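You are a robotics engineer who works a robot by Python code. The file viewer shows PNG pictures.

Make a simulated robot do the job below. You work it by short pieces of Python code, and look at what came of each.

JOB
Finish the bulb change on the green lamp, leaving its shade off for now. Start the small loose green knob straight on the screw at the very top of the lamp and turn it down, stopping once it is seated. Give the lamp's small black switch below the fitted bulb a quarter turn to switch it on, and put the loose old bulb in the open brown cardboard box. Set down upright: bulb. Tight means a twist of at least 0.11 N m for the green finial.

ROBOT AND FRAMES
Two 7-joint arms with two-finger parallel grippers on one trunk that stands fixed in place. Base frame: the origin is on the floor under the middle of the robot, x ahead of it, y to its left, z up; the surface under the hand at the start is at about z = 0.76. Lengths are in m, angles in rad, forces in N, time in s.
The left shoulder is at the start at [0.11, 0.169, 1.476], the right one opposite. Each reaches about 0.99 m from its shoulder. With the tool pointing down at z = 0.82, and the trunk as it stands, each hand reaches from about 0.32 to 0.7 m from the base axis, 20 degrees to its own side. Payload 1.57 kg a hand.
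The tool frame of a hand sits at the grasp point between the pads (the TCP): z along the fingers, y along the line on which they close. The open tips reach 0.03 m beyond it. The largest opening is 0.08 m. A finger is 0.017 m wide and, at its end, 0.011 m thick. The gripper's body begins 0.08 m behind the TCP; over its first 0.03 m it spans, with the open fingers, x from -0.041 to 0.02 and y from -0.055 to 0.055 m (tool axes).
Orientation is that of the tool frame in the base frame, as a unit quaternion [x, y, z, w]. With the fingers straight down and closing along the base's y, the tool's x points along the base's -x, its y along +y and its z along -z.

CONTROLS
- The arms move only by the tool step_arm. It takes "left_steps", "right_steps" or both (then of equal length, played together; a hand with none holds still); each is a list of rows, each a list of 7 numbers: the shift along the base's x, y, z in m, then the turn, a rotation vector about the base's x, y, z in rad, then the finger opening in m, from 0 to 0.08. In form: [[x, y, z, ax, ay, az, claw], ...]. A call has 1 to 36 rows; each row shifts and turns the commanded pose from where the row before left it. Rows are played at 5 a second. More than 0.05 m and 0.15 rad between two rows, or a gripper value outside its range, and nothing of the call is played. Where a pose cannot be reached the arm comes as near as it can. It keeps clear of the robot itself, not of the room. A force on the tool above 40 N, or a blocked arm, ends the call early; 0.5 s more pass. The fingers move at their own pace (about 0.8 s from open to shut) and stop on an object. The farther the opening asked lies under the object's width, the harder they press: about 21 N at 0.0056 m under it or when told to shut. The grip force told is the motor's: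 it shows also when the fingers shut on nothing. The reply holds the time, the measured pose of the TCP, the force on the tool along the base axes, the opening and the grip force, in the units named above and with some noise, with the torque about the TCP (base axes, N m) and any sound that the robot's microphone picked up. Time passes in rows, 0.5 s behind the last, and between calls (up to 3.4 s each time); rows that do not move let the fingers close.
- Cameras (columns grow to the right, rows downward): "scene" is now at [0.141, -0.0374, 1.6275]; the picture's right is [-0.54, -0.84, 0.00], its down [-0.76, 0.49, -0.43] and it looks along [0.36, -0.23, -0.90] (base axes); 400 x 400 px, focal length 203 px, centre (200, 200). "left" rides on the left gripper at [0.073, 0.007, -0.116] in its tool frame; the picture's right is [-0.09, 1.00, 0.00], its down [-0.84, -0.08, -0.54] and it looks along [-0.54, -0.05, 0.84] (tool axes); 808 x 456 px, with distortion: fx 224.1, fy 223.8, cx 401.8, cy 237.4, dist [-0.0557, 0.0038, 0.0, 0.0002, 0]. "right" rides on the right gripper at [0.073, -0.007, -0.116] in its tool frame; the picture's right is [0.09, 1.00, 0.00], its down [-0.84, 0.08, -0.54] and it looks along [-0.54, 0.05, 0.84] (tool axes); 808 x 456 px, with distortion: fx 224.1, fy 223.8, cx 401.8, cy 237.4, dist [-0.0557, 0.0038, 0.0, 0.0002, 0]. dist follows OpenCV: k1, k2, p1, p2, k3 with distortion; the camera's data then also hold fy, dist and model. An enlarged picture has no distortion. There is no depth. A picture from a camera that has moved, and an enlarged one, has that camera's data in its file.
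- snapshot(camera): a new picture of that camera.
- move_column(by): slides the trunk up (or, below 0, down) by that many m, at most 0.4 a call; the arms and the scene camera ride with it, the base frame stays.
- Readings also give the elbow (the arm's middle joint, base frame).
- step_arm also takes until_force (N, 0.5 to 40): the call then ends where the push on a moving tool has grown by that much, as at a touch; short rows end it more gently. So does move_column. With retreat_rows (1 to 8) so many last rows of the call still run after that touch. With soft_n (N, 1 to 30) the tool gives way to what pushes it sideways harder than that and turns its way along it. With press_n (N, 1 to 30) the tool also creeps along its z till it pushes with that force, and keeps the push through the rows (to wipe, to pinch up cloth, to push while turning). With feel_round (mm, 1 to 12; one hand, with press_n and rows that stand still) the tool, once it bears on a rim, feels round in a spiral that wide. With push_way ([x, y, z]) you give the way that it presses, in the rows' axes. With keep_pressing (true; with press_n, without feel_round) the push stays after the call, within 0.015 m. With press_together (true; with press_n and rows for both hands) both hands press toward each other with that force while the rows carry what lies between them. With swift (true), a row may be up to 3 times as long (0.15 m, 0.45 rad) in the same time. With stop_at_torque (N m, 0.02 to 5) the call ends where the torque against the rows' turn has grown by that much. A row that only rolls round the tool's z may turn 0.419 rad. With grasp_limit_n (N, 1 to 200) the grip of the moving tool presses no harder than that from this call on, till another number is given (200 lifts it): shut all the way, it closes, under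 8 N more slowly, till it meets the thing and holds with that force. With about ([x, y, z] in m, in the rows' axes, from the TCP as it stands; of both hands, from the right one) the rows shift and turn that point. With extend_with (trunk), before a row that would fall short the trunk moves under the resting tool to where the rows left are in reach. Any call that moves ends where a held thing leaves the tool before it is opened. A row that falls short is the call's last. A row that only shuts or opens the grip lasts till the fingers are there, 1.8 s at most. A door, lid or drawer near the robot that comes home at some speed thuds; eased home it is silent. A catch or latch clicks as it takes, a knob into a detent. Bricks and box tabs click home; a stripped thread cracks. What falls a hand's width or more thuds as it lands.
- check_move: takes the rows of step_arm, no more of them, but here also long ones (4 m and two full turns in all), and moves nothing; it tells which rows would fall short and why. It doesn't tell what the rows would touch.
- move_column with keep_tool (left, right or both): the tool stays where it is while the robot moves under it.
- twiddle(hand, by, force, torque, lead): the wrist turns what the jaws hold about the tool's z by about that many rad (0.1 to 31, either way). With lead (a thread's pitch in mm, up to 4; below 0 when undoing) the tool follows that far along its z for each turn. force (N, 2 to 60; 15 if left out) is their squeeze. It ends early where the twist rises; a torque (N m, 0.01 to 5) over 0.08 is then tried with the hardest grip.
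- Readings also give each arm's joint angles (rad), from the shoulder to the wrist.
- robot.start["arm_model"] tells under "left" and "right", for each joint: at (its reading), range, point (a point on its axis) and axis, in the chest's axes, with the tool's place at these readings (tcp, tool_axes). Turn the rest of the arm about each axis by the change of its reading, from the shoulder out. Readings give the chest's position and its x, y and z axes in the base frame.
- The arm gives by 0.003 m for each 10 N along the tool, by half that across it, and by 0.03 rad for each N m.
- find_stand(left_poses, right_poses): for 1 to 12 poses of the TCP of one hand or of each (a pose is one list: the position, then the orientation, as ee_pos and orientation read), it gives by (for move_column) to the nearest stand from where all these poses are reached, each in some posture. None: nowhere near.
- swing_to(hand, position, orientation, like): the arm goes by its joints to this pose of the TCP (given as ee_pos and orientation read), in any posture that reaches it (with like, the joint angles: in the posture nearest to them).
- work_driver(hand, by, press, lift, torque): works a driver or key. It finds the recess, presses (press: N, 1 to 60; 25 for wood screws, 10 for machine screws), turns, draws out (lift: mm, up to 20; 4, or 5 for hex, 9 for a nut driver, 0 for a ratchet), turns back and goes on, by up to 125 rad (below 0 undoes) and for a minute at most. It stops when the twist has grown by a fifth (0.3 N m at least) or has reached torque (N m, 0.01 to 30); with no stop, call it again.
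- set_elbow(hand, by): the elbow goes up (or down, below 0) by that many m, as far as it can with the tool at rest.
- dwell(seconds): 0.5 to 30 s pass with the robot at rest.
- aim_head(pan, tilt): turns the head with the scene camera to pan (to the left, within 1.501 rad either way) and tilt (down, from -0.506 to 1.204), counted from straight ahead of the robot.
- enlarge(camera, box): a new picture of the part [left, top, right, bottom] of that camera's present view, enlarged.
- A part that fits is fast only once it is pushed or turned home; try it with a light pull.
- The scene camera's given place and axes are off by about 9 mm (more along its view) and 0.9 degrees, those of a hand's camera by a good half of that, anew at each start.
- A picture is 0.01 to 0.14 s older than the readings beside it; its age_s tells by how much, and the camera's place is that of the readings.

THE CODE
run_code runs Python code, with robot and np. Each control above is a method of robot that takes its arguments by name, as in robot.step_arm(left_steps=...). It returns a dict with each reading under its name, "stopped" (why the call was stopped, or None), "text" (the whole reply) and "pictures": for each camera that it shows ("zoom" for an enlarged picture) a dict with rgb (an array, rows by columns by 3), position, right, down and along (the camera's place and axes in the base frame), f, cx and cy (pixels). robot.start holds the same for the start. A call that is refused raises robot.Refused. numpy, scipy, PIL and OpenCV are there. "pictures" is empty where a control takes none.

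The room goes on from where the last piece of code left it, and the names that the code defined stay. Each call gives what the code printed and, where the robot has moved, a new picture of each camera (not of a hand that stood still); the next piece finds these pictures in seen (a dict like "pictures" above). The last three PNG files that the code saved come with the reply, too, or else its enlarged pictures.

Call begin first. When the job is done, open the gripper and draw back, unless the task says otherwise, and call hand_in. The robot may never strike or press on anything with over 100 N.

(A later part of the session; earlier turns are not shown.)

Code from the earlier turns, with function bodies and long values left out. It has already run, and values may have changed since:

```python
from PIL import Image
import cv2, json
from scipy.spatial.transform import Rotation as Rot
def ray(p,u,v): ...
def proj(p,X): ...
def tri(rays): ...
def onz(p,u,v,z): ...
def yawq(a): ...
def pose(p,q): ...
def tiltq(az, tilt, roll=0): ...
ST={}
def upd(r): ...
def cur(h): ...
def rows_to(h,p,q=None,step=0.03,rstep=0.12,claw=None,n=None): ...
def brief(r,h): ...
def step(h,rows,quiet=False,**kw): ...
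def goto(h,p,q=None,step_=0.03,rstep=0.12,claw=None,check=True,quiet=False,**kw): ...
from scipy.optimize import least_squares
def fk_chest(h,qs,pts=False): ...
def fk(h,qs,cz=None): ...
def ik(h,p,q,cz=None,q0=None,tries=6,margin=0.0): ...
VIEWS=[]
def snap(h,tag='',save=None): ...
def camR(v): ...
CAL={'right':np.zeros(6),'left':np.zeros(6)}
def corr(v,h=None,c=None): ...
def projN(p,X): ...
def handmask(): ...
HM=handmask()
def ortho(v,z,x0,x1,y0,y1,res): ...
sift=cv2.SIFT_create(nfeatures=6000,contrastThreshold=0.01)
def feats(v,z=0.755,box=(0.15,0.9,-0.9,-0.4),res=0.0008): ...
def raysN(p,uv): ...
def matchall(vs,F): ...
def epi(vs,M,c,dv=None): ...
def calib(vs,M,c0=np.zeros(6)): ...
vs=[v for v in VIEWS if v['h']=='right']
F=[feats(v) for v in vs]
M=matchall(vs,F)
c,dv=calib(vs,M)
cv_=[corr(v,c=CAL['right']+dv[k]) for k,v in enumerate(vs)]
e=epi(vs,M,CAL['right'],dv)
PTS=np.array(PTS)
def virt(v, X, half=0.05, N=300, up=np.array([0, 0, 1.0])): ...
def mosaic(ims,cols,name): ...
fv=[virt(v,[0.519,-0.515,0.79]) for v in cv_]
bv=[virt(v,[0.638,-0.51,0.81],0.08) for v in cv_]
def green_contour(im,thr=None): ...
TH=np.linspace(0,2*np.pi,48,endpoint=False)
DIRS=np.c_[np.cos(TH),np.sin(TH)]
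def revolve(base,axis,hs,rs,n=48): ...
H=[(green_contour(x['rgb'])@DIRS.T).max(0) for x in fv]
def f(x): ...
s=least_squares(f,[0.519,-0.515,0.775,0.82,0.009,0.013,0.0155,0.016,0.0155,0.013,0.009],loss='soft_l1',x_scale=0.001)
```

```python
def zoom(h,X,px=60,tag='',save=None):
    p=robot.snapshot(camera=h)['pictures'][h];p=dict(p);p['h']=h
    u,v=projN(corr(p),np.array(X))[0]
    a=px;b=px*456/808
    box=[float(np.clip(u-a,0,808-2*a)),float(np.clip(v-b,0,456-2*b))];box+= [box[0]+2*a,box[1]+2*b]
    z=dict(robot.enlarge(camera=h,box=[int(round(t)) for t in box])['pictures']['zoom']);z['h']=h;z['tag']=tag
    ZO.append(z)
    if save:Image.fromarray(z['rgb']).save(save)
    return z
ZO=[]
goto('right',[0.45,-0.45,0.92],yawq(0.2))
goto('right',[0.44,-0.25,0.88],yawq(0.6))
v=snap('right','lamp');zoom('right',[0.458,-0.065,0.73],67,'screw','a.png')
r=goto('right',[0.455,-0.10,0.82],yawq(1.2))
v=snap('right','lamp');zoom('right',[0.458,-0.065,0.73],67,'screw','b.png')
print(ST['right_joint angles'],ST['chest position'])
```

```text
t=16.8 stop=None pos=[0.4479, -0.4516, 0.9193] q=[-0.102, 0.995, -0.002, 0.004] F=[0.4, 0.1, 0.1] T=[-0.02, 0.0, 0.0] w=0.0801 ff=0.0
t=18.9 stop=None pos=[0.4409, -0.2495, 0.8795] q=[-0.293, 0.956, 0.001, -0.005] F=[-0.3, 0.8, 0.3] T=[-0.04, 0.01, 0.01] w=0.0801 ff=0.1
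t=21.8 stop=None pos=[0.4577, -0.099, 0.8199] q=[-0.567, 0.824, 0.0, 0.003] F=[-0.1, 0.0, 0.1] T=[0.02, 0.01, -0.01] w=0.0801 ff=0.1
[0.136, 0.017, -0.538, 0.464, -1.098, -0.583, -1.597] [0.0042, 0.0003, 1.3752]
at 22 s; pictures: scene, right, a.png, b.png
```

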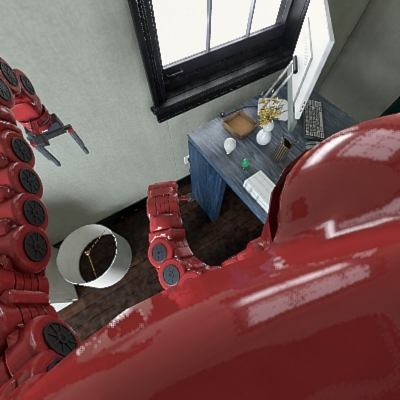

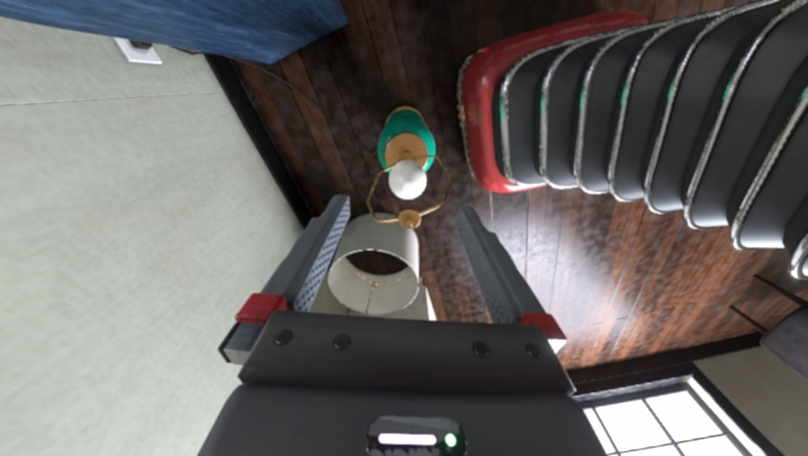

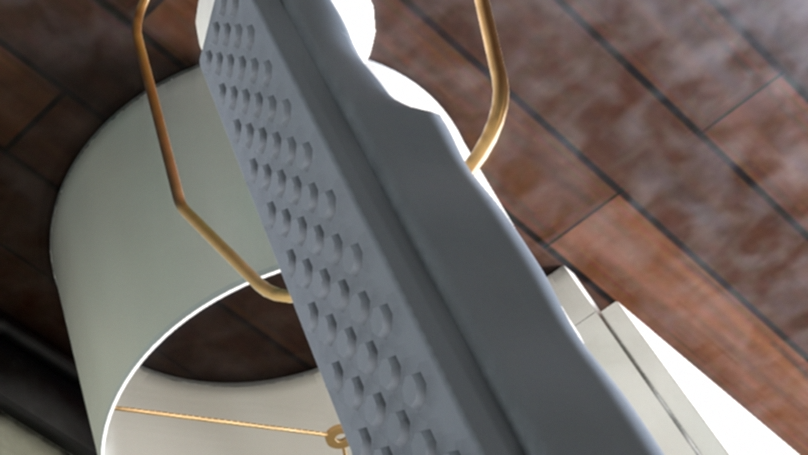

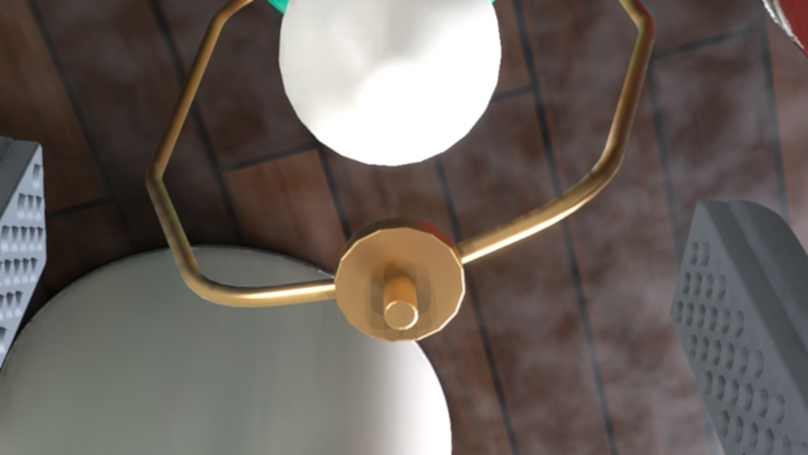

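```python
for k,(p,q) in enumerate([([0.445,-0.065,0.80],yawq(0.0)),([0.455,-0.05,0.80],yawq(-1.3)),([0.46,-0.045,0.80],yawq(-2.4))]):
    r=goto('right',p,q)
    if r is None: continue
    v=snap('right','lamp');zoom('right',[0.458,-0.065,0.73],67,'screw','abc'[k]+'.png')
    print(ST['right_joint angles'],ST['chest position'])
```

```text
t=25.0 stop=None pos=[0.4443, -0.0665, 0.8022] q=[0.0, 1.0, -0.001, -0.002] F=[-0.3, -0.3, 0.2] T=[-0.01, 0.0, -0.04] w=0.0801 ff=0.0
[0.059, 0.01, -0.513, 0.452, -1.045, -0.576, -0.267] [0.0041, -0.0007, 1.3729]
t=28.0 stop=None pos=[0.4538, -0.0505, 0.8] q=[0.606, 0.795, -0.004, 0.003] F=[0.1, -0.1, 0.9] T=[-0.02, 0.03, -0.01] w=0.0801 ff=0.0
[0.075, 0.021, -0.511, 0.424, -1.04, -0.565, 1.114] [0.004, -0.0003, 1.3748]
t=30.9 stop=None pos=[0.4602, -0.0447, 0.7999] q=[0.933, 0.361, 0.001, 0.003] F=[0.4, -1.0, 1.3] T=[-0.01, 0.04, 0.01] w=0.0801 ff=0.1
[0.099, 0.024, -0.517, 0.415, -1.044, -0.562, 2.225] [0.004, -0.0003, 1.3743]
at 31 s; pictures: scene, right, a.png, b.png, c.png
```

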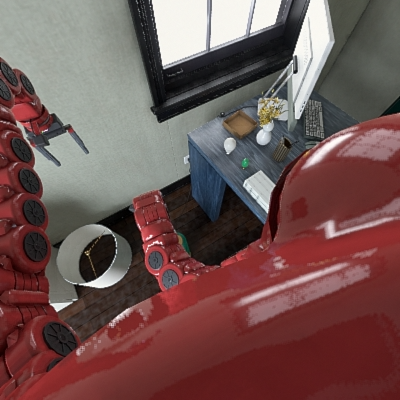

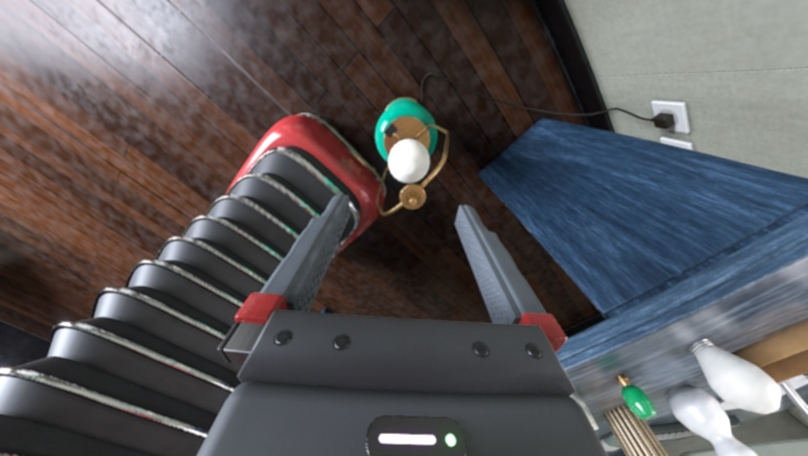

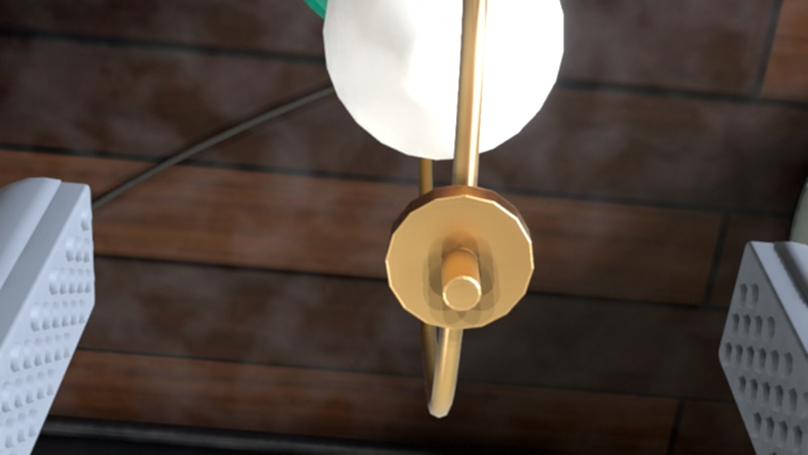

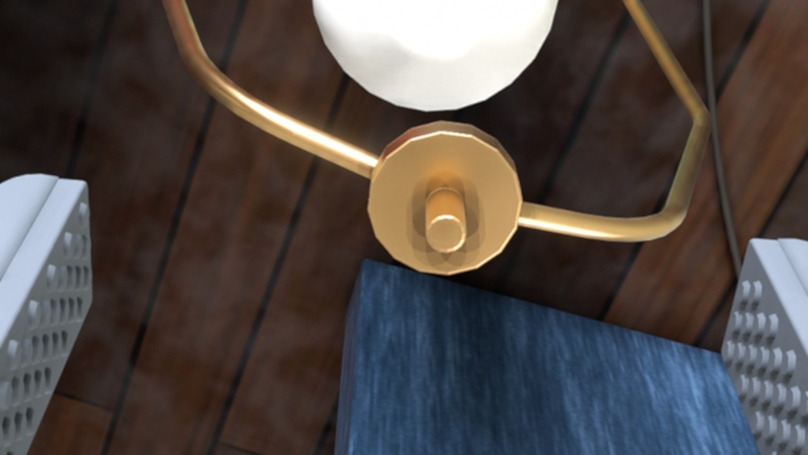

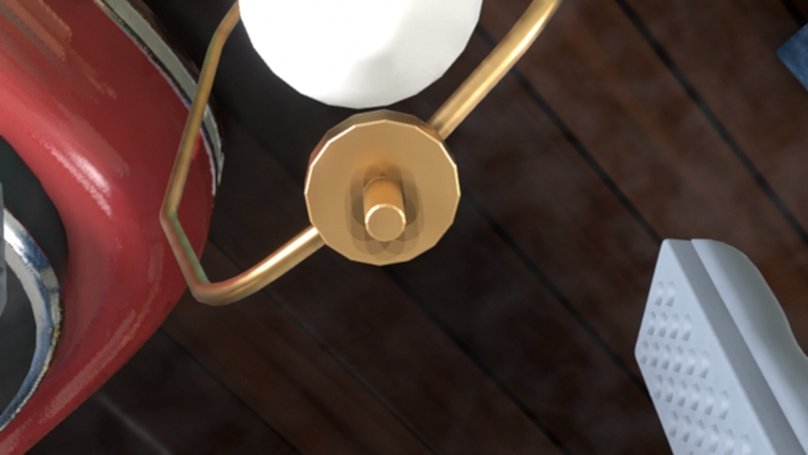

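```python
print({a:b for a,b in ZO[1].items() if a!='rgb'})
tops=[(400.7,314.5),(462,293),(446,234),(385,222.5)]
sad=[(400,284.5),(460,262),(445,203),(382.5,193)]
zz=[corr(z) for z in ZO[1:5]]
print(tri([ray(z,*t) for z,t in zip(zz,tops)]))
print(tri([ray(z,*t) for z,t in zip(zz,sad)]))
print('uncorr',tri([ray(z,*t) for z,t in zip(ZO[1:5],tops)]))
z1=zoom('right',[0.52,-0.518,0.79],67,'fin','a.png')
z2=zoom('right',[0.638,-0.51,0.82],100,'bulb','b.png')
z3=zoom('right',[0.458,-0.04,0.5],67,'switch','c.png')
```

```text
{'position': array([ 0.4354, -0.1685,  0.9352]), 'right': array([-0.9623,  0.2716, -0.0032]), 'down': array([0.226 , 0.8071, 0.5455]), 'along': array([ 0.1507,  0.5242, -0.8381]), 'f': 1327.0, 'cx': 354.3, 'cy': 391.8, 'age_s': 0.028, 'h': 'right', 'tag': 'screw'}
(array([ 0.4609, -0.0567,  0.7451]), [0.0005, 0.0004, 0.0005, 0.0001])
(array([ 0.4609, -0.0566,  0.7344]), [0.0006, 0.0004, 0.0006, 0.0003])
uncorr (array([ 0.4611, -0.0563,  0.7352]), [0.0018, 0.0013, 0.0013, 0.0015])
at 31 s; pictures: a.png, b.png, c.png
```

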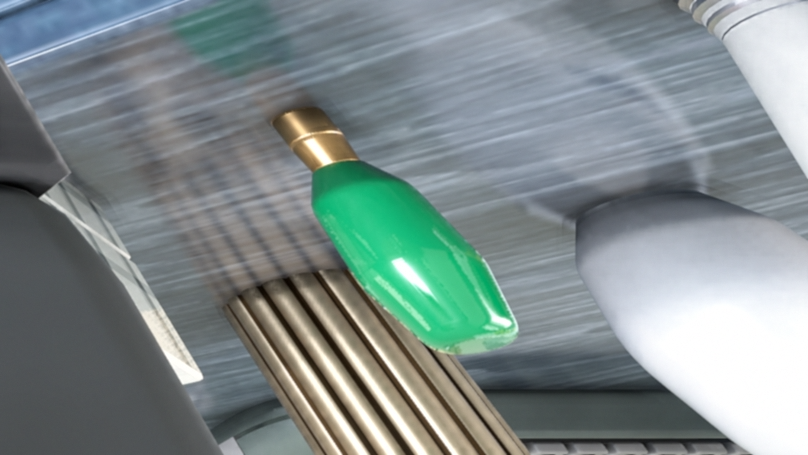

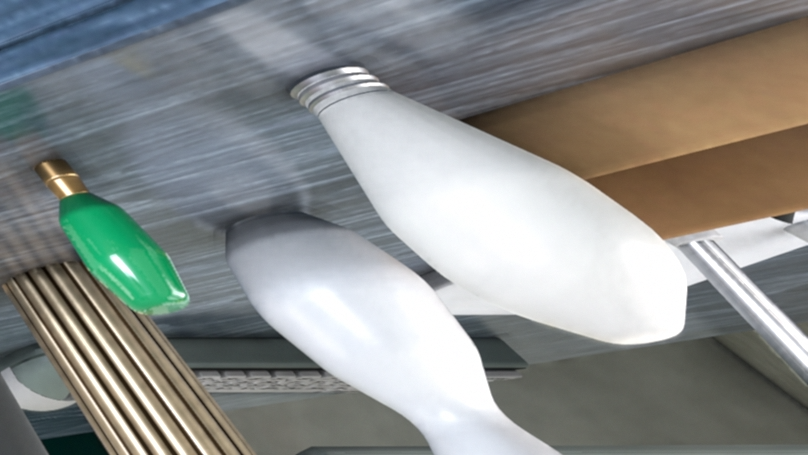

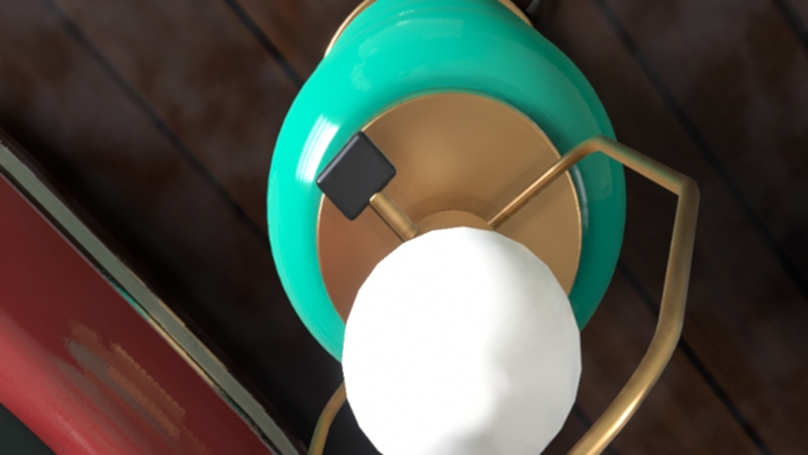

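```python
def sideplane(v,X,hw=0.03,z0=None,z1=None,res=0.0001):
    # resample on the vertical plane through X that faces the camera
    o=np.array(v['position']);d=np.array(X)-o;d[2]=0;d/=np.linalg.norm(d);rt=np.array([d[1],-d[0],0])
    s=np.arange(-hw,hw,res);zs_=np.arange(z1,z0,-res)
    P=np.array([X[0],X[1],0])+s[None,:,None]*rt+zs_[:,None,None]*np.array([0,0,1.])
    uv=projN(v,P)[0].astype(np.float32);im=cv2.remap(v['rgb'],uv[...,0],uv[...,1],cv2.INTER_CUBIC).copy()
    for z in np.arange(np.ceil(z0*100)/100,z1,0.01):
        y=int(round((z1-z)/res));cv2.line(im,(0,y),(25,y),(255,255,0),1);cv2.putText(im,f'{z:.2f}',(28,y+4),0,0.45,(255,255,0),1)
    x=len(s)//2
    for y in range(0,im.shape[0],12):cv2.line(im,(x,y),(x,y+3),(255,0,0),1)
    return im
Image.fromarray(sideplane(corr(z1),[0.5199,-0.5178,0],0.03,0.755,0.835)).save('a.png')
Image.fromarray(sideplane(corr(z2),[0.636,-0.509,0],0.05,0.75,0.89,0.0002)).save('b.png')
vs2=[v for v in VIEWS if v['h']=='right' and v['tag']=='lamp']
F2=[feats(v,0.0,(0.2,1.1,-0.5,0.6),0.002) for v in vs2];M2=matchall(vs2,F2);print([(i,j,len(a)) for i,j,a,b in M2])
c2,dv2=calib(vs+vs2,M+[(i+len(vs),j+len(vs),a,b) for i,j,a,b in M2],CAL['right'])
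```

```text
[(0, 1, 255), (0, 2, 291), (0, 3, 96), (0, 4, 84), (1, 2, 188), (1, 3, 126), (1, 4, 185), (2, 3, 226), (2, 4, 372), (3, 4, 286)]
6 6004 0.12515879689010712 [-0.0005  0.0033 -0.0058 -0.0058 -0.0015 -0.0023]
2.5 5815 0.12030346955733308 [-0.0005  0.0033 -0.0058 -0.0057 -0.0015 -0.0022]
1.2 5655 0.1159895675785603 [-0.0005  0.0034 -0.0057 -0.0057 -0.0016 -0.0021]
sd [0.0003 0.0006 0.0008 0.0006 0.0011 0.0015]
[[-0.0005 -0.0003 -0.0004  0.     -0.0005 -0.0001]
 [ 0.0003 -0.0002  0.0001  0.0003  0.0006 -0.0011]
 [ 0.0001 -0.0001  0.0007 -0.0023  0.0011 -0.0006]
 [-0.0001  0.0005 -0.0009  0.0005  0.0003 -0.0004]
 [-0.0004 -0.      0.0004  0.0004 -0.0001  0.0013]
 [ 0.0006  0.0002 -0.0005 -0.0001 -0.0007  0.0006]
 [-0.0003  0.0001  0.0007  0.0007 -0.      0.0008]
 [ 0.0002  0.0001  0.0001 -0.0003 -0.0012  0.001 ]
 [-0.0001  0.0001 -0.0008 -0.0006 -0.0004  0.0005]
 [-0.     -0.     -0.0002  0.0005  0.0006 -0.0009]
 [ 0.0002 -0.0003  0.0002  0.0001  0.     -0.0003]
 [ 0.     -0.0002  0.0005  0.0006  0.0004 -0.0009]]
at 31 s; pictures: a.png, b.png
```

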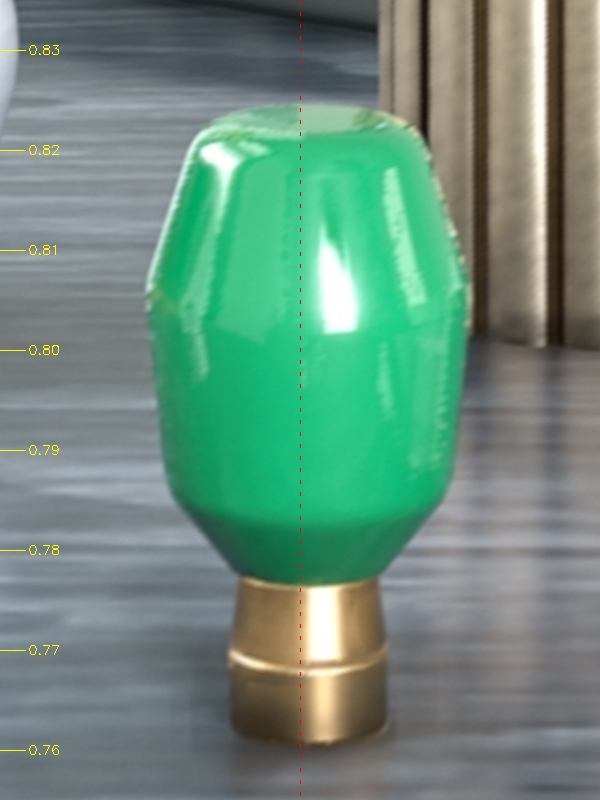

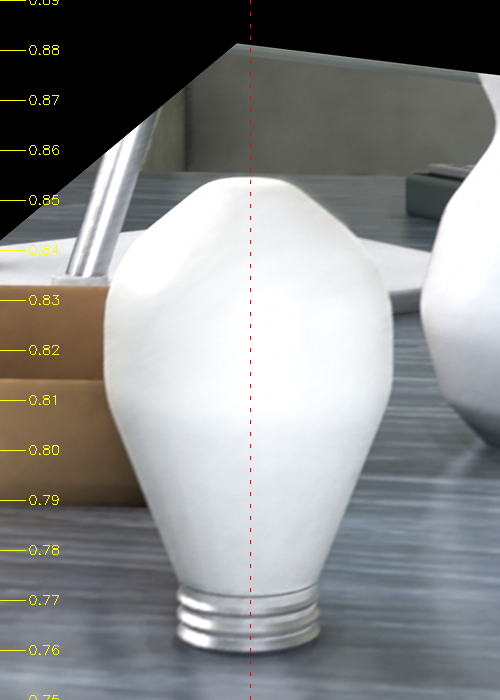

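```python
CAL['right']=c2
goto('right',[0.46,-0.10,0.87],yawq(-0.7))
goto('right',[0.47,-0.46,0.885],yawq(-0.7))
r=upd(robot.move_column(by=-0.07,keep_tool='right'));brief(r,'right');print(ST['right_joint angles'],ST['chest position'])
print(robot.check_move(right_steps=rows_to('right',[0.495,-0.49,0.885],yawq(-0.7)))['text'])
```

```text
t=34.9 stop=None pos=[0.4597, -0.0998, 0.8704] q=[0.344, 0.939, 0.001, -0.001] F=[-0.3, 0.3, 0.4] T=[0.06, 0.01, -0.03] w=0.0801 ff=0.0
t=38.4 stop=None pos=[0.4718, -0.464, 0.8831] q=[0.34, 0.94, -0.001, -0.002] F=[-0.8, 0.5, 0.0] T=[0.0, 0.01, 0.02] w=0.0801 ff=0.1
t=40.2 stop=None pos=[0.4714, -0.4628, 0.8847] q=[0.34, 0.94, -0.001, -0.002] F=[0.2, 0.1, 0.1] T=[0.01, 0.02, 0.0] w=0.0801 ff=0.0
[1.19, 0.182, -0.592, 0.361, -1.124, -0.688, -0.368] [0.0033, -0.0011, 1.305]
every row is in reach
at 40 s; pictures: scene, right, left
```

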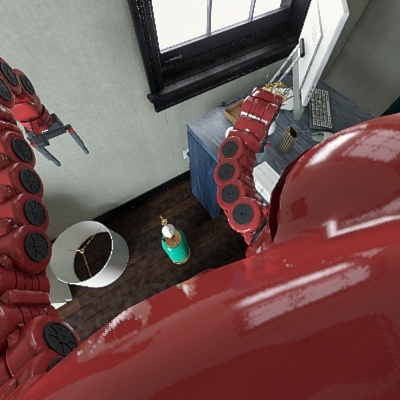

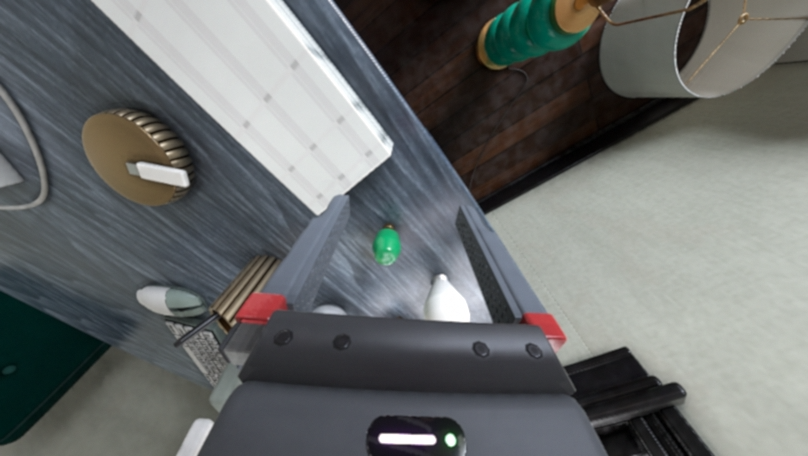

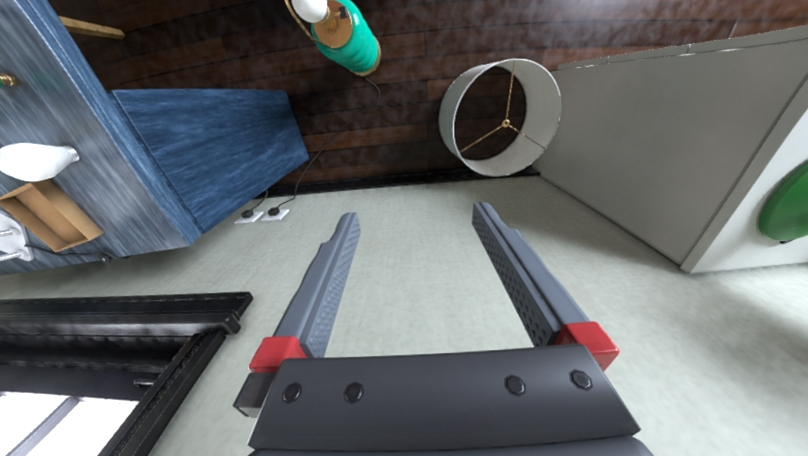

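```python
cv_=[corr(v,c=CAL['right']+dv2[k]) for k,v in enumerate(vs)]
v=snap('right','desk2')
fv=[virt(v,[0.519,-0.515,0.79]) for v in cv_+[corr(v)]]
H=[(green_contour(x['rgb'])@DIRS.T).max(0) for x in fv]
FH=np.array([0.7775,0.7855,0.805,0.821,0.8228])-0.7633;FR=np.array([0.0072,0.0138,0.0161,0.0115,0.0095])
def f(x):
    P=revolve(np.array([x[0],x[1],x[2]]),np.array([0,0,1.]),FH,FR+x[3])
    return np.concatenate([(projN(v,P)[0]@DIRS.T).max(0)-h for v,h in zip(fv,H)])
s=least_squares(f,[0.519,-0.515,0.763,0],loss='soft_l1',x_scale=0.001);print(s.x,np.std(s.fun));FIN=s.x.copy()
goto('right',[0.495,-0.49,0.885],yawq(-0.7))
r=upd(robot.move_column(by=-0.035,keep_tool='right'));brief(r,'right');print(ST['right_joint angles'],ST['chest position'])
goto('right',[FIN[0],FIN[1],0.885],yawq(-0.7))
print(ST['right_joint angles'],ST['chest position'])
```

```text
[ 0.5198 -0.5176  0.7635 -0.0003] 2.077325906713028
t=41.6 stop=None pos=[0.4962, -0.4906, 0.8853] q=[0.343, 0.939, 0.0, 0.001] F=[0.1, -0.6, 0.5] T=[-0.01, -0.03, 0.01] w=0.0801 ff=0.0
t=42.7 stop=None pos=[0.4952, -0.4916, 0.8858] q=[0.344, 0.939, 0.001, 0.001] F=[0.0, -1.1, 0.1] T=[0.0, -0.01, 0.0] w=0.0801 ff=0.0
[1.386, 0.237, -0.62, 0.276, -0.942, -0.688, -0.178] [0.0046, -0.0017, 1.2812]
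t=43.7 stop=None pos=[0.5207, -0.5161, 0.8858] q=[0.342, 0.94, -0.001, -0.003] F=[0.2, 0.5, 0.2] T=[0.0, -0.04, 0.05] w=0.0801 ff=0.1
[1.372, 0.318, -0.518, 0.215, -0.585, -0.668, 0.0] [0.0046, -0.002, 1.2812]
at 44 s; pictures: scene, right, left
```

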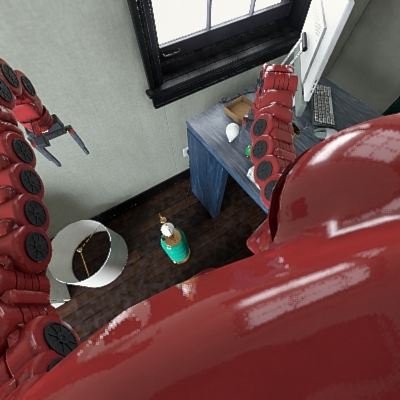

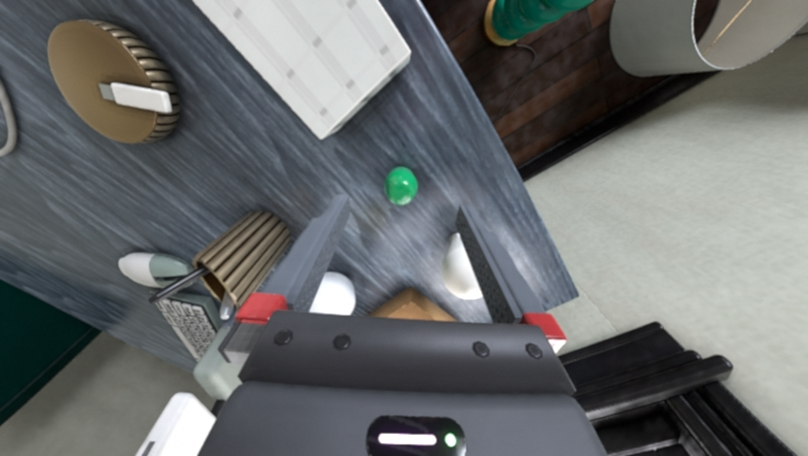

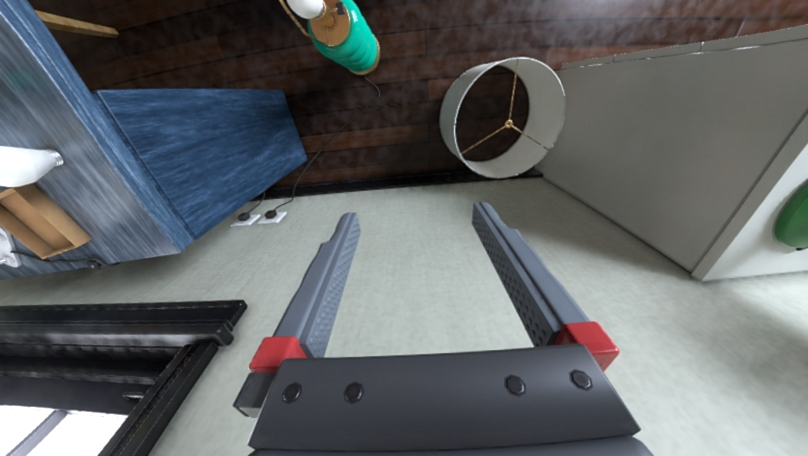

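```python
def meas(h,n=3):
    ps=[];qs=[];fs=[]
    for i in range(n):
        r=upd(robot.dwell(seconds=0.5));ps.append(r[h+'_ee_pos']);qs.append(r[h+'_orientation']);fs.append(r[h+'_ft_force'])
    ST[h+'_ee_pos']=np.mean(ps,0);ST[h+'_orientation']=Rot.from_quat(qs).mean().as_quat()
    return np.mean(ps,0),Rot.from_quat(qs).mean(),np.mean(fs,0)
def fine(h,p,q,it=2,**kw):
    for i in range(it):
        pp,RR,_=meas(h,2)
        e=np.array(p)-pp;er=(Rot.from_quat(q)*RR.inv()).as_rotvec()
        if np.linalg.norm(e)<0.0005 and np.linalg.norm(er)<0.004:break
        r=goto(h,p,q,quiet=True,**kw)
        if r is None or r['stopped']:break
    pp,RR,F_=meas(h,2);print('fine',pp,'err',np.array(p)-pp,(Rot.from_quat(q)*RR.inv()).as_rotvec(),'F',F_)
fine('right',[FIN[0],FIN[1],0.885],yawq(-0.7))
r=upd(robot.move_column(by=-0.04,until_force=4));brief(r,'right');print(ST['chest position'])
v=snap('right','fin')
w=corr(v)
print('pred',projN(w,np.array([FIN[0],FIN[1],0.823]))[0])
z=zoom('right',[FIN[0],FIN[1],0.81],100,'fin')
im=z['rgb'].copy();w=corr(z)
for P in revolve(np.array([FIN[0],FIN[1],0.7635]),np.array([0,0,1.]),FH[2:4],FR[2:4],24):
    cv2.circle(im,tuple(int(t) for t in projN(w,P)[0]),1,(255,0,0),-1)
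Image.fromarray(im).save('a.png')
```

```text
fine [ 0.5196 -0.5181  0.8863] err [ 0.0002  0.0006 -0.0013] [0.0033 0.0031 0.0004] F [0.1 0.3 0.2]
t=51.7 stop=None pos=[0.52, -0.5189, 0.8455] q=[0.343, 0.939, -0.001, 0.003] F=[-0.1, 0.1, -0.6] T=[0.02, 0.01, 0.03] w=0.0801 ff=0.1
[0.0043, -0.0004, 1.2365]
pred [401.4742 212.5259]
at 52 s; pictures: scene, right, left, a.png
```

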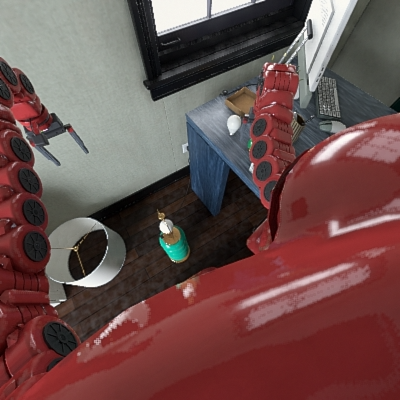

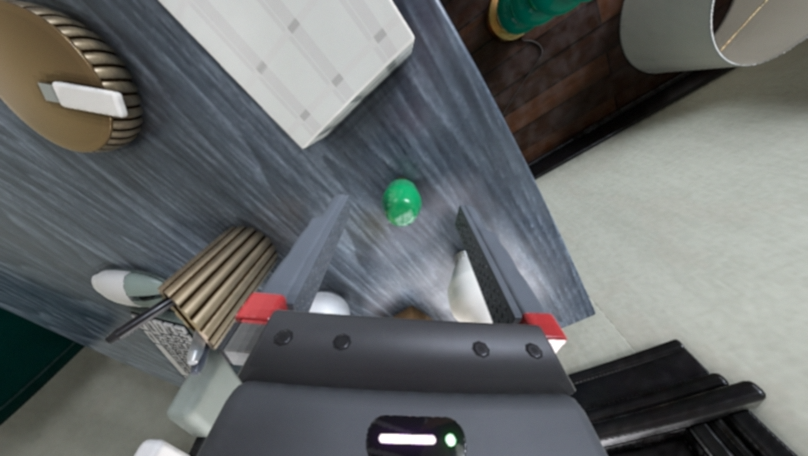

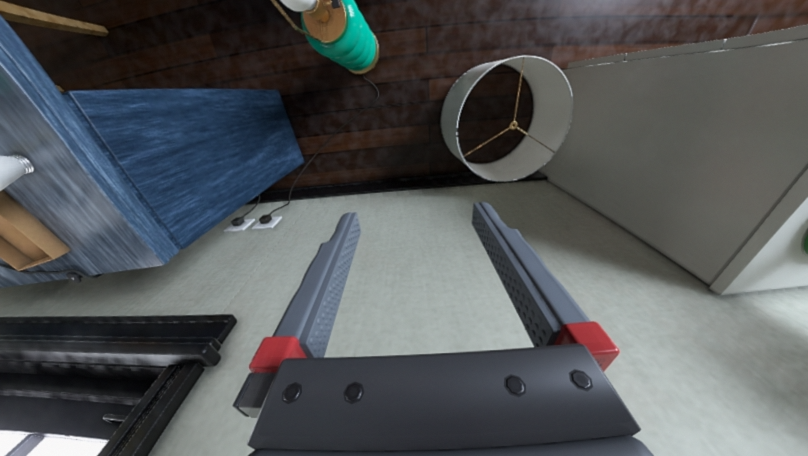

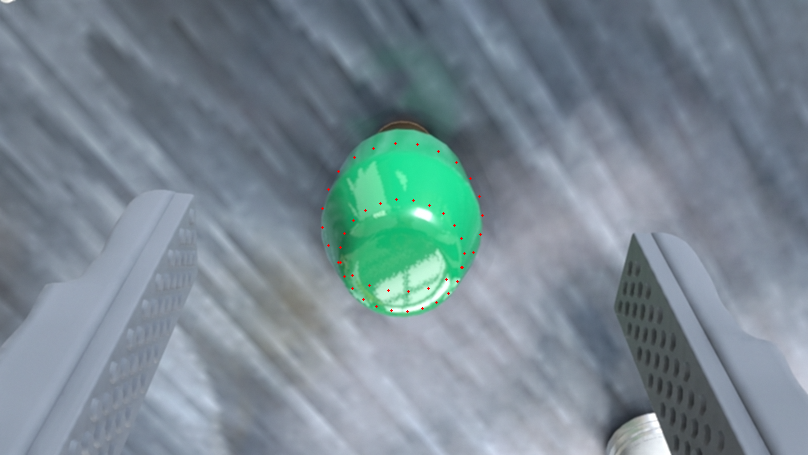

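```python
r=upd(robot.move_column(by=-0.037,until_force=4));brief(r,'right');print(ST['chest position'])
fine('right',[FIN[0],FIN[1],0.808],yawq(-0.7))
def overlay(z,Ps,col=(255,0,0),im=None):
    im=z['rgb'].copy() if im is None else im;w=corr(z)
    for uv in projN(w,np.array(Ps))[0]: cv2.circle(im,(int(round(uv[0])),int(round(uv[1]))),1,col,-1)
    return im
z=zoom('right',[FIN[0],FIN[1],0.80],100,'fin')
p,Rt=cur('right')
im=overlay(z,revolve(np.array([FIN[0],FIN[1],0.7635]),np.array([0,0,1.]),FH[2:4],FR[2:4],24))
im=overlay(z,[p+Rt.apply([0,s*0.04,t]) for s in(-1,1) for t in np.arange(-0.03,0.031,0.005)],(255,255,0),im)
Image.fromarray(im).save('a.png');ZPRE=z
```

```text
t=55.1 stop=None pos=[0.5205, -0.5169, 0.8098] q=[0.343, 0.939, -0.001, 0.003] F=[-0.2, -0.1, -0.1] T=[-0.02, 0.02, -0.03] w=0.0801 ff=0.1
[0.0045, -0.0006, 1.2011]
fine [ 0.5185 -0.5174  0.8074] err [ 0.0013 -0.0002  0.0006] [ 0.0051  0.0024 -0.0021] F [-0.25 -0.05  0.45]
at 59 s; pictures: scene, right, left, a.png
```

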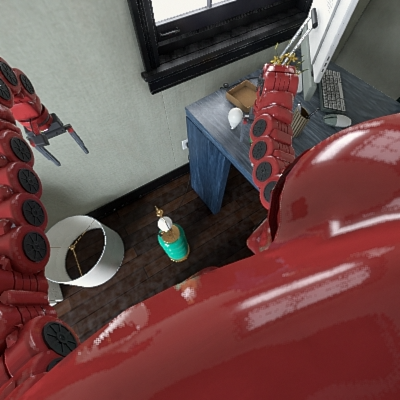

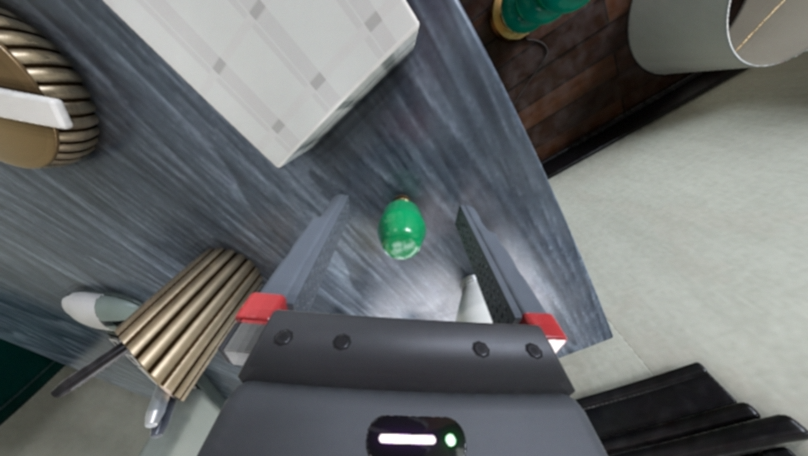

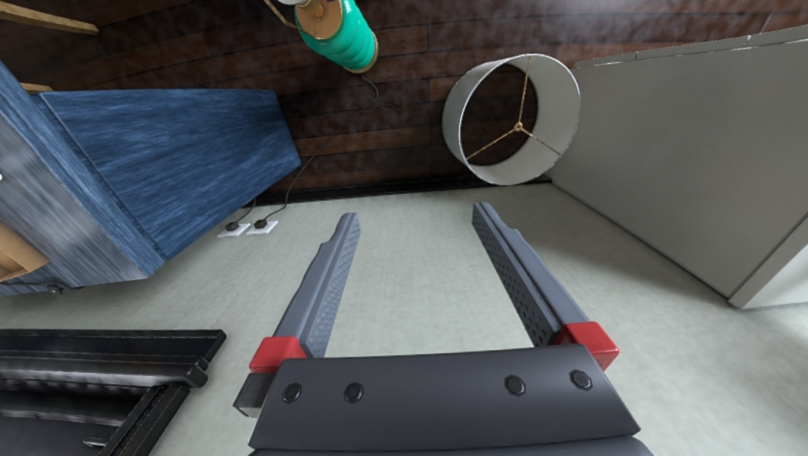

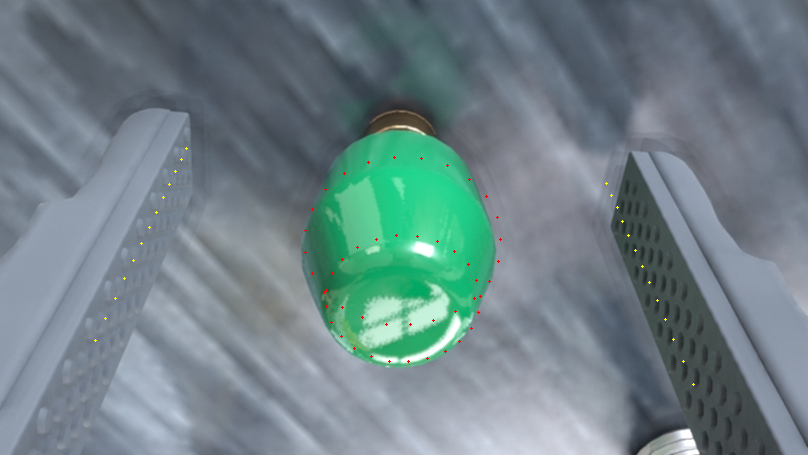

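```python
step('right',[[0,0,0,0,0,0,0.044]]*2)
meas('right',2)
z=zoom('right',[FIN[0],FIN[1],0.80],67,'fin')
p,Rt=cur('right');wd=ST['right_grip_width'];print(p,wd)
im=overlay(z,revolve(np.array([FIN[0],FIN[1],0.7635]),np.array([0,0,1.]),FH[2:4],FR[2:4],24))
im=overlay(z,[p+Rt.apply([0,s*wd/2,t]) for s in(-1,1) for t in np.arange(-0.03,0.031,0.005)],(255,255,0),im)
Image.fromarray(im).save('a.png');ZPRE=z
```

```text
t=60.2 stop=None pos=[0.5188, -0.517, 0.8073] q=[0.342, 0.94, -0.001, 0.001] F=[0.2, -0.6, -0.2] T=[0.04, 0.01, 0.0] w=0.0437 ff=0.0
[ 0.5188 -0.5171  0.8073] 0.0437
at 61 s; pictures: scene, right, a.png
```

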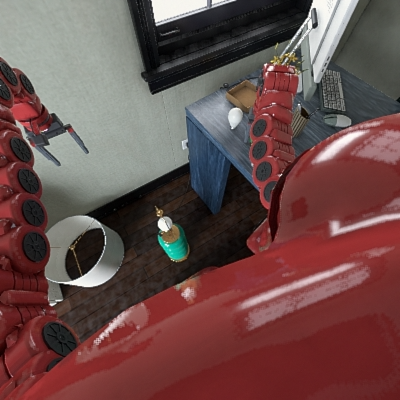

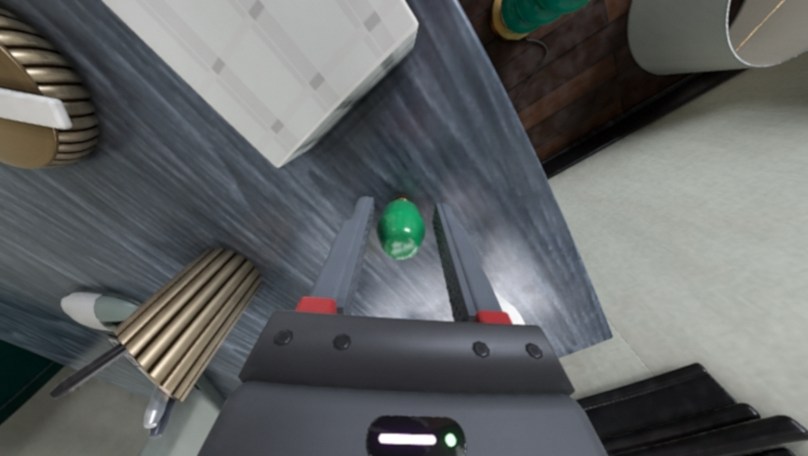

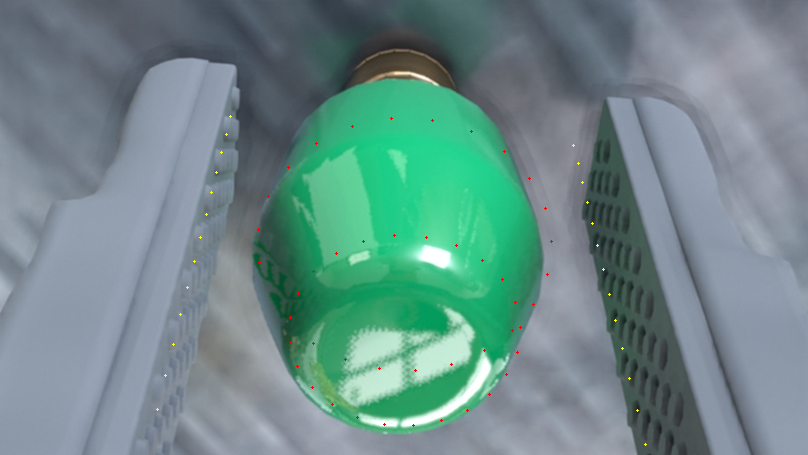

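```python
def fin_mask(z):
    f=z['rgb'].astype(float);g=cv2.GaussianBlur(f[...,1]-f[...,0],(0,0),1)
    m=(g>22).astype(np.uint8)
    m=cv2.morphologyEx(m,cv2.MORPH_OPEN,np.ones((5,5),np.uint8))
    return m
# outline points read by eye in the last enlarged picture: left, right, bottom of the green body, top of green, top of brass
w=corr(ZPRE)
def ext(x,w):
    P=revolve(np.array(x[:3]),np.array([0,0,1.]),FH,FR,96);uv=projN(w,P)[0]
    B=projN(w,revolve(np.array(x[:3]),np.array([0,0,1.]),[0.0005,0.006],[0.008,0.008],96))[0]
    return np.array([uv[:,0].min(),uv[:,0].max(),uv[:,1].max(),uv[:,1].min(),B[:,1].min()])
obs=np.array([253,543,434,79,47])
print(ext(FIN,w))
s=least_squares(lambda x:np.r_[ext(x,w)-obs,(x[2]-0.7633)*3000],FIN[:3],x_scale=0.001);print(s.x,s.fun)
p,Rt=cur('right');print('in tool',Rt.inv().apply(s.x-p))
```

```text
[257.1385 551.1626 425.2475  63.1983  38.7496]
[ 0.5209 -0.5192  0.7629] [-0.5028  0.5012  1.1002 -3.4632  2.8131 -1.2209]
in tool [-0.0028 -0.0002  0.0444]
at 61 s; pictures: none, as the robot has not moved
```

```python
step('right',[[0,0,0,0,0,0,0.07]]*2)
step('right',[[0,0,0,0,0,-0.13,0.07]]*12)
meas('right',2)
z=zoom('right',[FIN[0],FIN[1],0.80],67,'fin')
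p,Rt=cur('right');wd=ST['right_grip_width'];print(p,wd)
im=overlay(z,revolve(np.array([FIN[0],FIN[1],0.7635]),np.array([0,0,1.]),FH[2:4],FR[2:4],24))
Image.fromarray(im).save('a.png');ZPRE2=z
print(ext(FIN,corr(z)))
```

```text
t=62.2 stop=None pos=[0.5182, -0.5169, 0.8077] q=[0.341, 0.94, 0.0, -0.001] F=[-0.2, 0.3, -0.5] T=[0.0, 0.0, 0.0] w=0.0697 ff=0.1
t=65.0 stop=None pos=[0.5191, -0.5185, 0.8079] q=[0.905, 0.425, -0.002, -0.003] F=[0.0, 0.5, -0.9] T=[0.0, 0.0, 0.01] w=0.0697 ff=0.1
[ 0.5191 -0.5184  0.8082] 0.0697
[253.9226 552.9227 428.023   61.2046  37.9105]
at 66 s; pictures: scene, right, a.png
```

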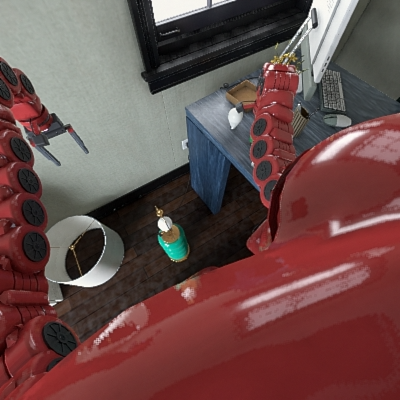

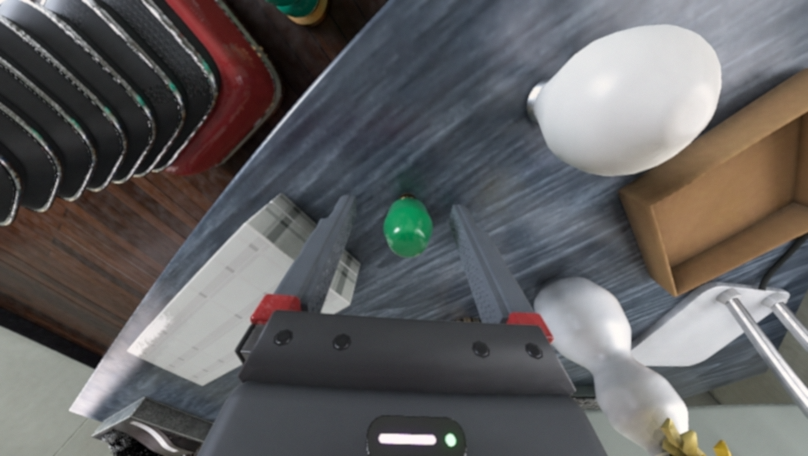

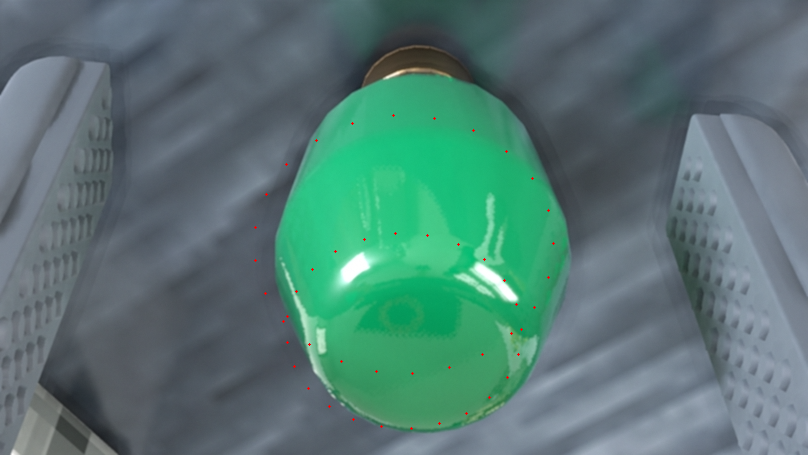

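```python
FIN[:3]=[0.5209,-0.5193,0.7631]
p,Rt=cur('right')
tgt=np.array([FIN[0],FIN[1],0.808])-Rt.apply([0,0.0006,0])
step('right',[[*(tgt-p),0,0,0,0.042],[0,0,0,0,0,0,0.042]])
pp,Rt,_=meas('right',2);print('fin in tool',Rt.inv().apply(FIN[:3]-pp),Rt.as_matrix()[:,2])
z=zoom('right',[FIN[0],FIN[1],0.80],67,'fin','a.png');ZA=z
```

```text
t=66.6 stop=None pos=[0.519, -0.5166, 0.8066] q=[0.905, 0.426, 0.0, 0.0] F=[0.3, 0.1, 0.2] T=[0.02, 0.0, -0.02] w=0.0421 ff=0.1
fin in tool [-0.0007  0.0027  0.0439] [ 0.  0. -1.]
at 68 s; pictures: scene, right, a.png
```

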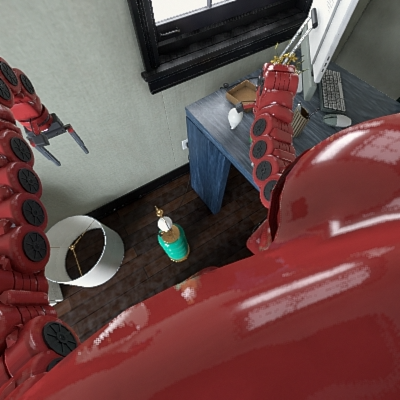

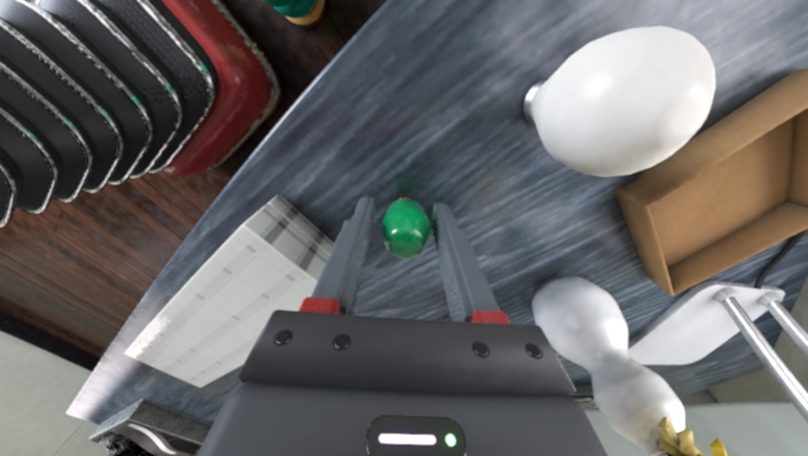

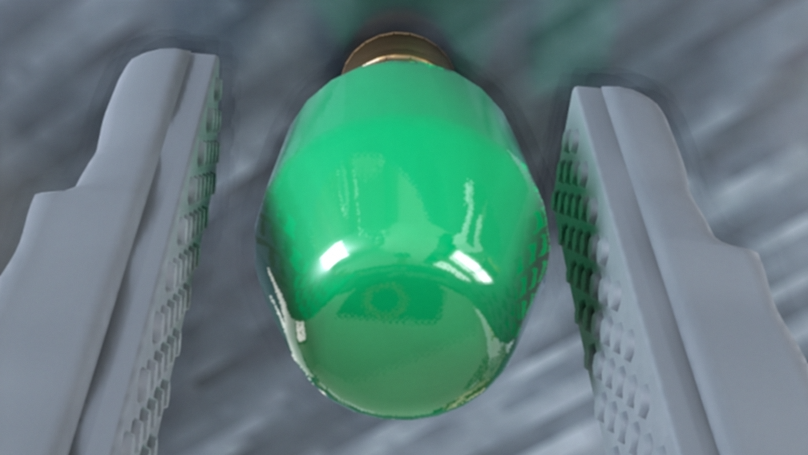

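```python
def mount(h):
    ts=[];Rs=[]
    for v in VIEWS:
        if v['h']==h:
            Rt=Rot.from_quat(v['q']);w=corr(v)
            ts.append(Rt.inv().apply(w['position']-v['tcp']));Rs.append((Rt.inv()*Rot.from_matrix(camR(w))).as_quat())
    print('mount sd',np.std(ts,0))
    return np.mean(ts,0),Rot.from_quat(Rs).mean().as_matrix()
MT={'right':mount('right')};print(MT)
def intool(z):
    t,Rm=MT[z['h']];w=dict(z);w['position']=t;w['right'],w['down'],w['along']=Rm.T;return w
def extT(x,w):
    ax=np.array([x[3],x[4],-1.]) if len(x)>3 else np.array([0,0,-1.])
    uv=projN(w,revolve(np.array(x[:3]),ax,FH,FR,96))[0]
    B=projN(w,revolve(np.array(x[:3]),ax,[0.0005,0.006],[0.008,0.008],96))[0]
    return np.array([uv[:,0].min(),uv[:,0].max(),uv[:,1].max(),uv[:,1].min(),B[:,1].min()])
for z,obs in [(ZPRE,[253,543,434,79,47]),(ZPRE2,[275,570,433,75,44]),(ZA,[255,549,419,60,31])]:
    w=intool(z);s=least_squares(lambda x:np.r_[extT(x,w)-obs,(x[2]-0.0445)*3000],[0,0,0.0445],x_scale=0.001);print(s.x,s.fun)
w=intool(ZA)
for uv in [(218,55),(577,87)]:
    o,d=ray(w,*uv);print(o+d*(0.03-o[2])/d[2])
for uv in [(128,455),(683,455)]:
    o,d=ray(w,*uv);print(o+d*(0.0085-o[0])/d[0])
```

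```text
mount sd [0.001  0.001  0.0006]
{'right': (array([ 0.0736, -0.0069, -0.1228]), array([[ 0.0929, -0.8335, -0.5447],
       [ 0.9957,  0.0795,  0.0482],
       [ 0.0031, -0.5468,  0.8372]]))}
[-0.0031 -0.0007  0.0448] [-0.4946  0.4952  0.6804 -3.4519  3.2397  0.8096]
[-0.0012  0.0038  0.0448] [-0.0156  0.0147  1.0434 -3.7182  3.0858  0.8272]
[-0.0019  0.0024  0.0448] [-0.1672  0.1661  0.9331 -2.4924  1.8454  0.891 ]
[ 0.007  -0.0208  0.03  ]
[0.0069 0.0235 0.03  ]
[ 0.0085 -0.0195 -0.047 ]
[ 0.0085  0.0227 -0.0422]
at 68 s; pictures: none, as the robot has not moved
```

```python
def nominal(h):
    sg=1 if h=='right' else -1
    t=np.array([0.073,-0.007*sg,-0.116])
    Rs=[(Rot.from_quat(v['q']).inv()*Rot.from_matrix(camR(v))).as_quat() for v in VIEWS if v['h']==h]
    Rm=Rot.from_quat(Rs).mean().as_matrix()
    ts=[Rot.from_quat(v['q']).inv().apply(v['position']-v['tcp']) for v in VIEWS if v['h']==h]
    print('raw mount',np.mean(ts,0),len(ts))
    t=(t+np.mean(ts,0))/2
    c=CAL[h];return t+Rm@c[:3],Rm@cv2.Rodrigues(c[3:])[0]
MT['right']=nominal('right');print(MT['right'][0])
def fin_obs(z):
    f=z['rgb'].astype(float);g=cv2.GaussianBlur(f[...,1]-f[...,0],(0,0),1)
    m=(g>40).astype(np.uint8);m=cv2.morphologyEx(m,cv2.MORPH_OPEN,np.ones((5,5),np.uint8))
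    return m
p,Rt=cur('right')
d=Rt.apply([-0.002,0.001,0]);step('right',[[*d,0,0,0,0.042],[0,0,0,0,0,0,0.042]])
robot.dwell(seconds=0.5)
BOX=[339,190,473,266]
def fz(save='a.png',box=None):
    z=dict(robot.enlarge(camera='right',box=box or BOX)['pictures']['zoom']);z['h']='right'
    w=intool(z);im=z['rgb'].copy()
    for uv in projN(w,np.r_[revolve(np.array([0,0.0005,0.0448]),np.array([0,0,-1.]),FH[2:4],FR[2:4],24),revolve(np.array([0,0.0005,0.0448]),np.array([0,0,-1.]),[0.0005],[0.008],24)])[0]:
        cv2.circle(im,(int(round(uv[0])),int(round(uv[1]))),1,(255,0,0),-1)
    if save:Image.fromarray(im).save(save)
    return z
ZB=fz()
```

```text
raw mount [ 0.0734 -0.0064 -0.1161] 14
[ 0.0734 -0.0072 -0.1227]
t=68.2 stop=None pos=[0.5212, -0.5195, 0.8079] q=[0.905, 0.426, -0.001, 0.0] F=[0.3, 0.1, -0.9] T=[0.02, -0.03, -0.02] w=0.0421 ff=0.2
at 69 s; pictures: scene, a.png
```

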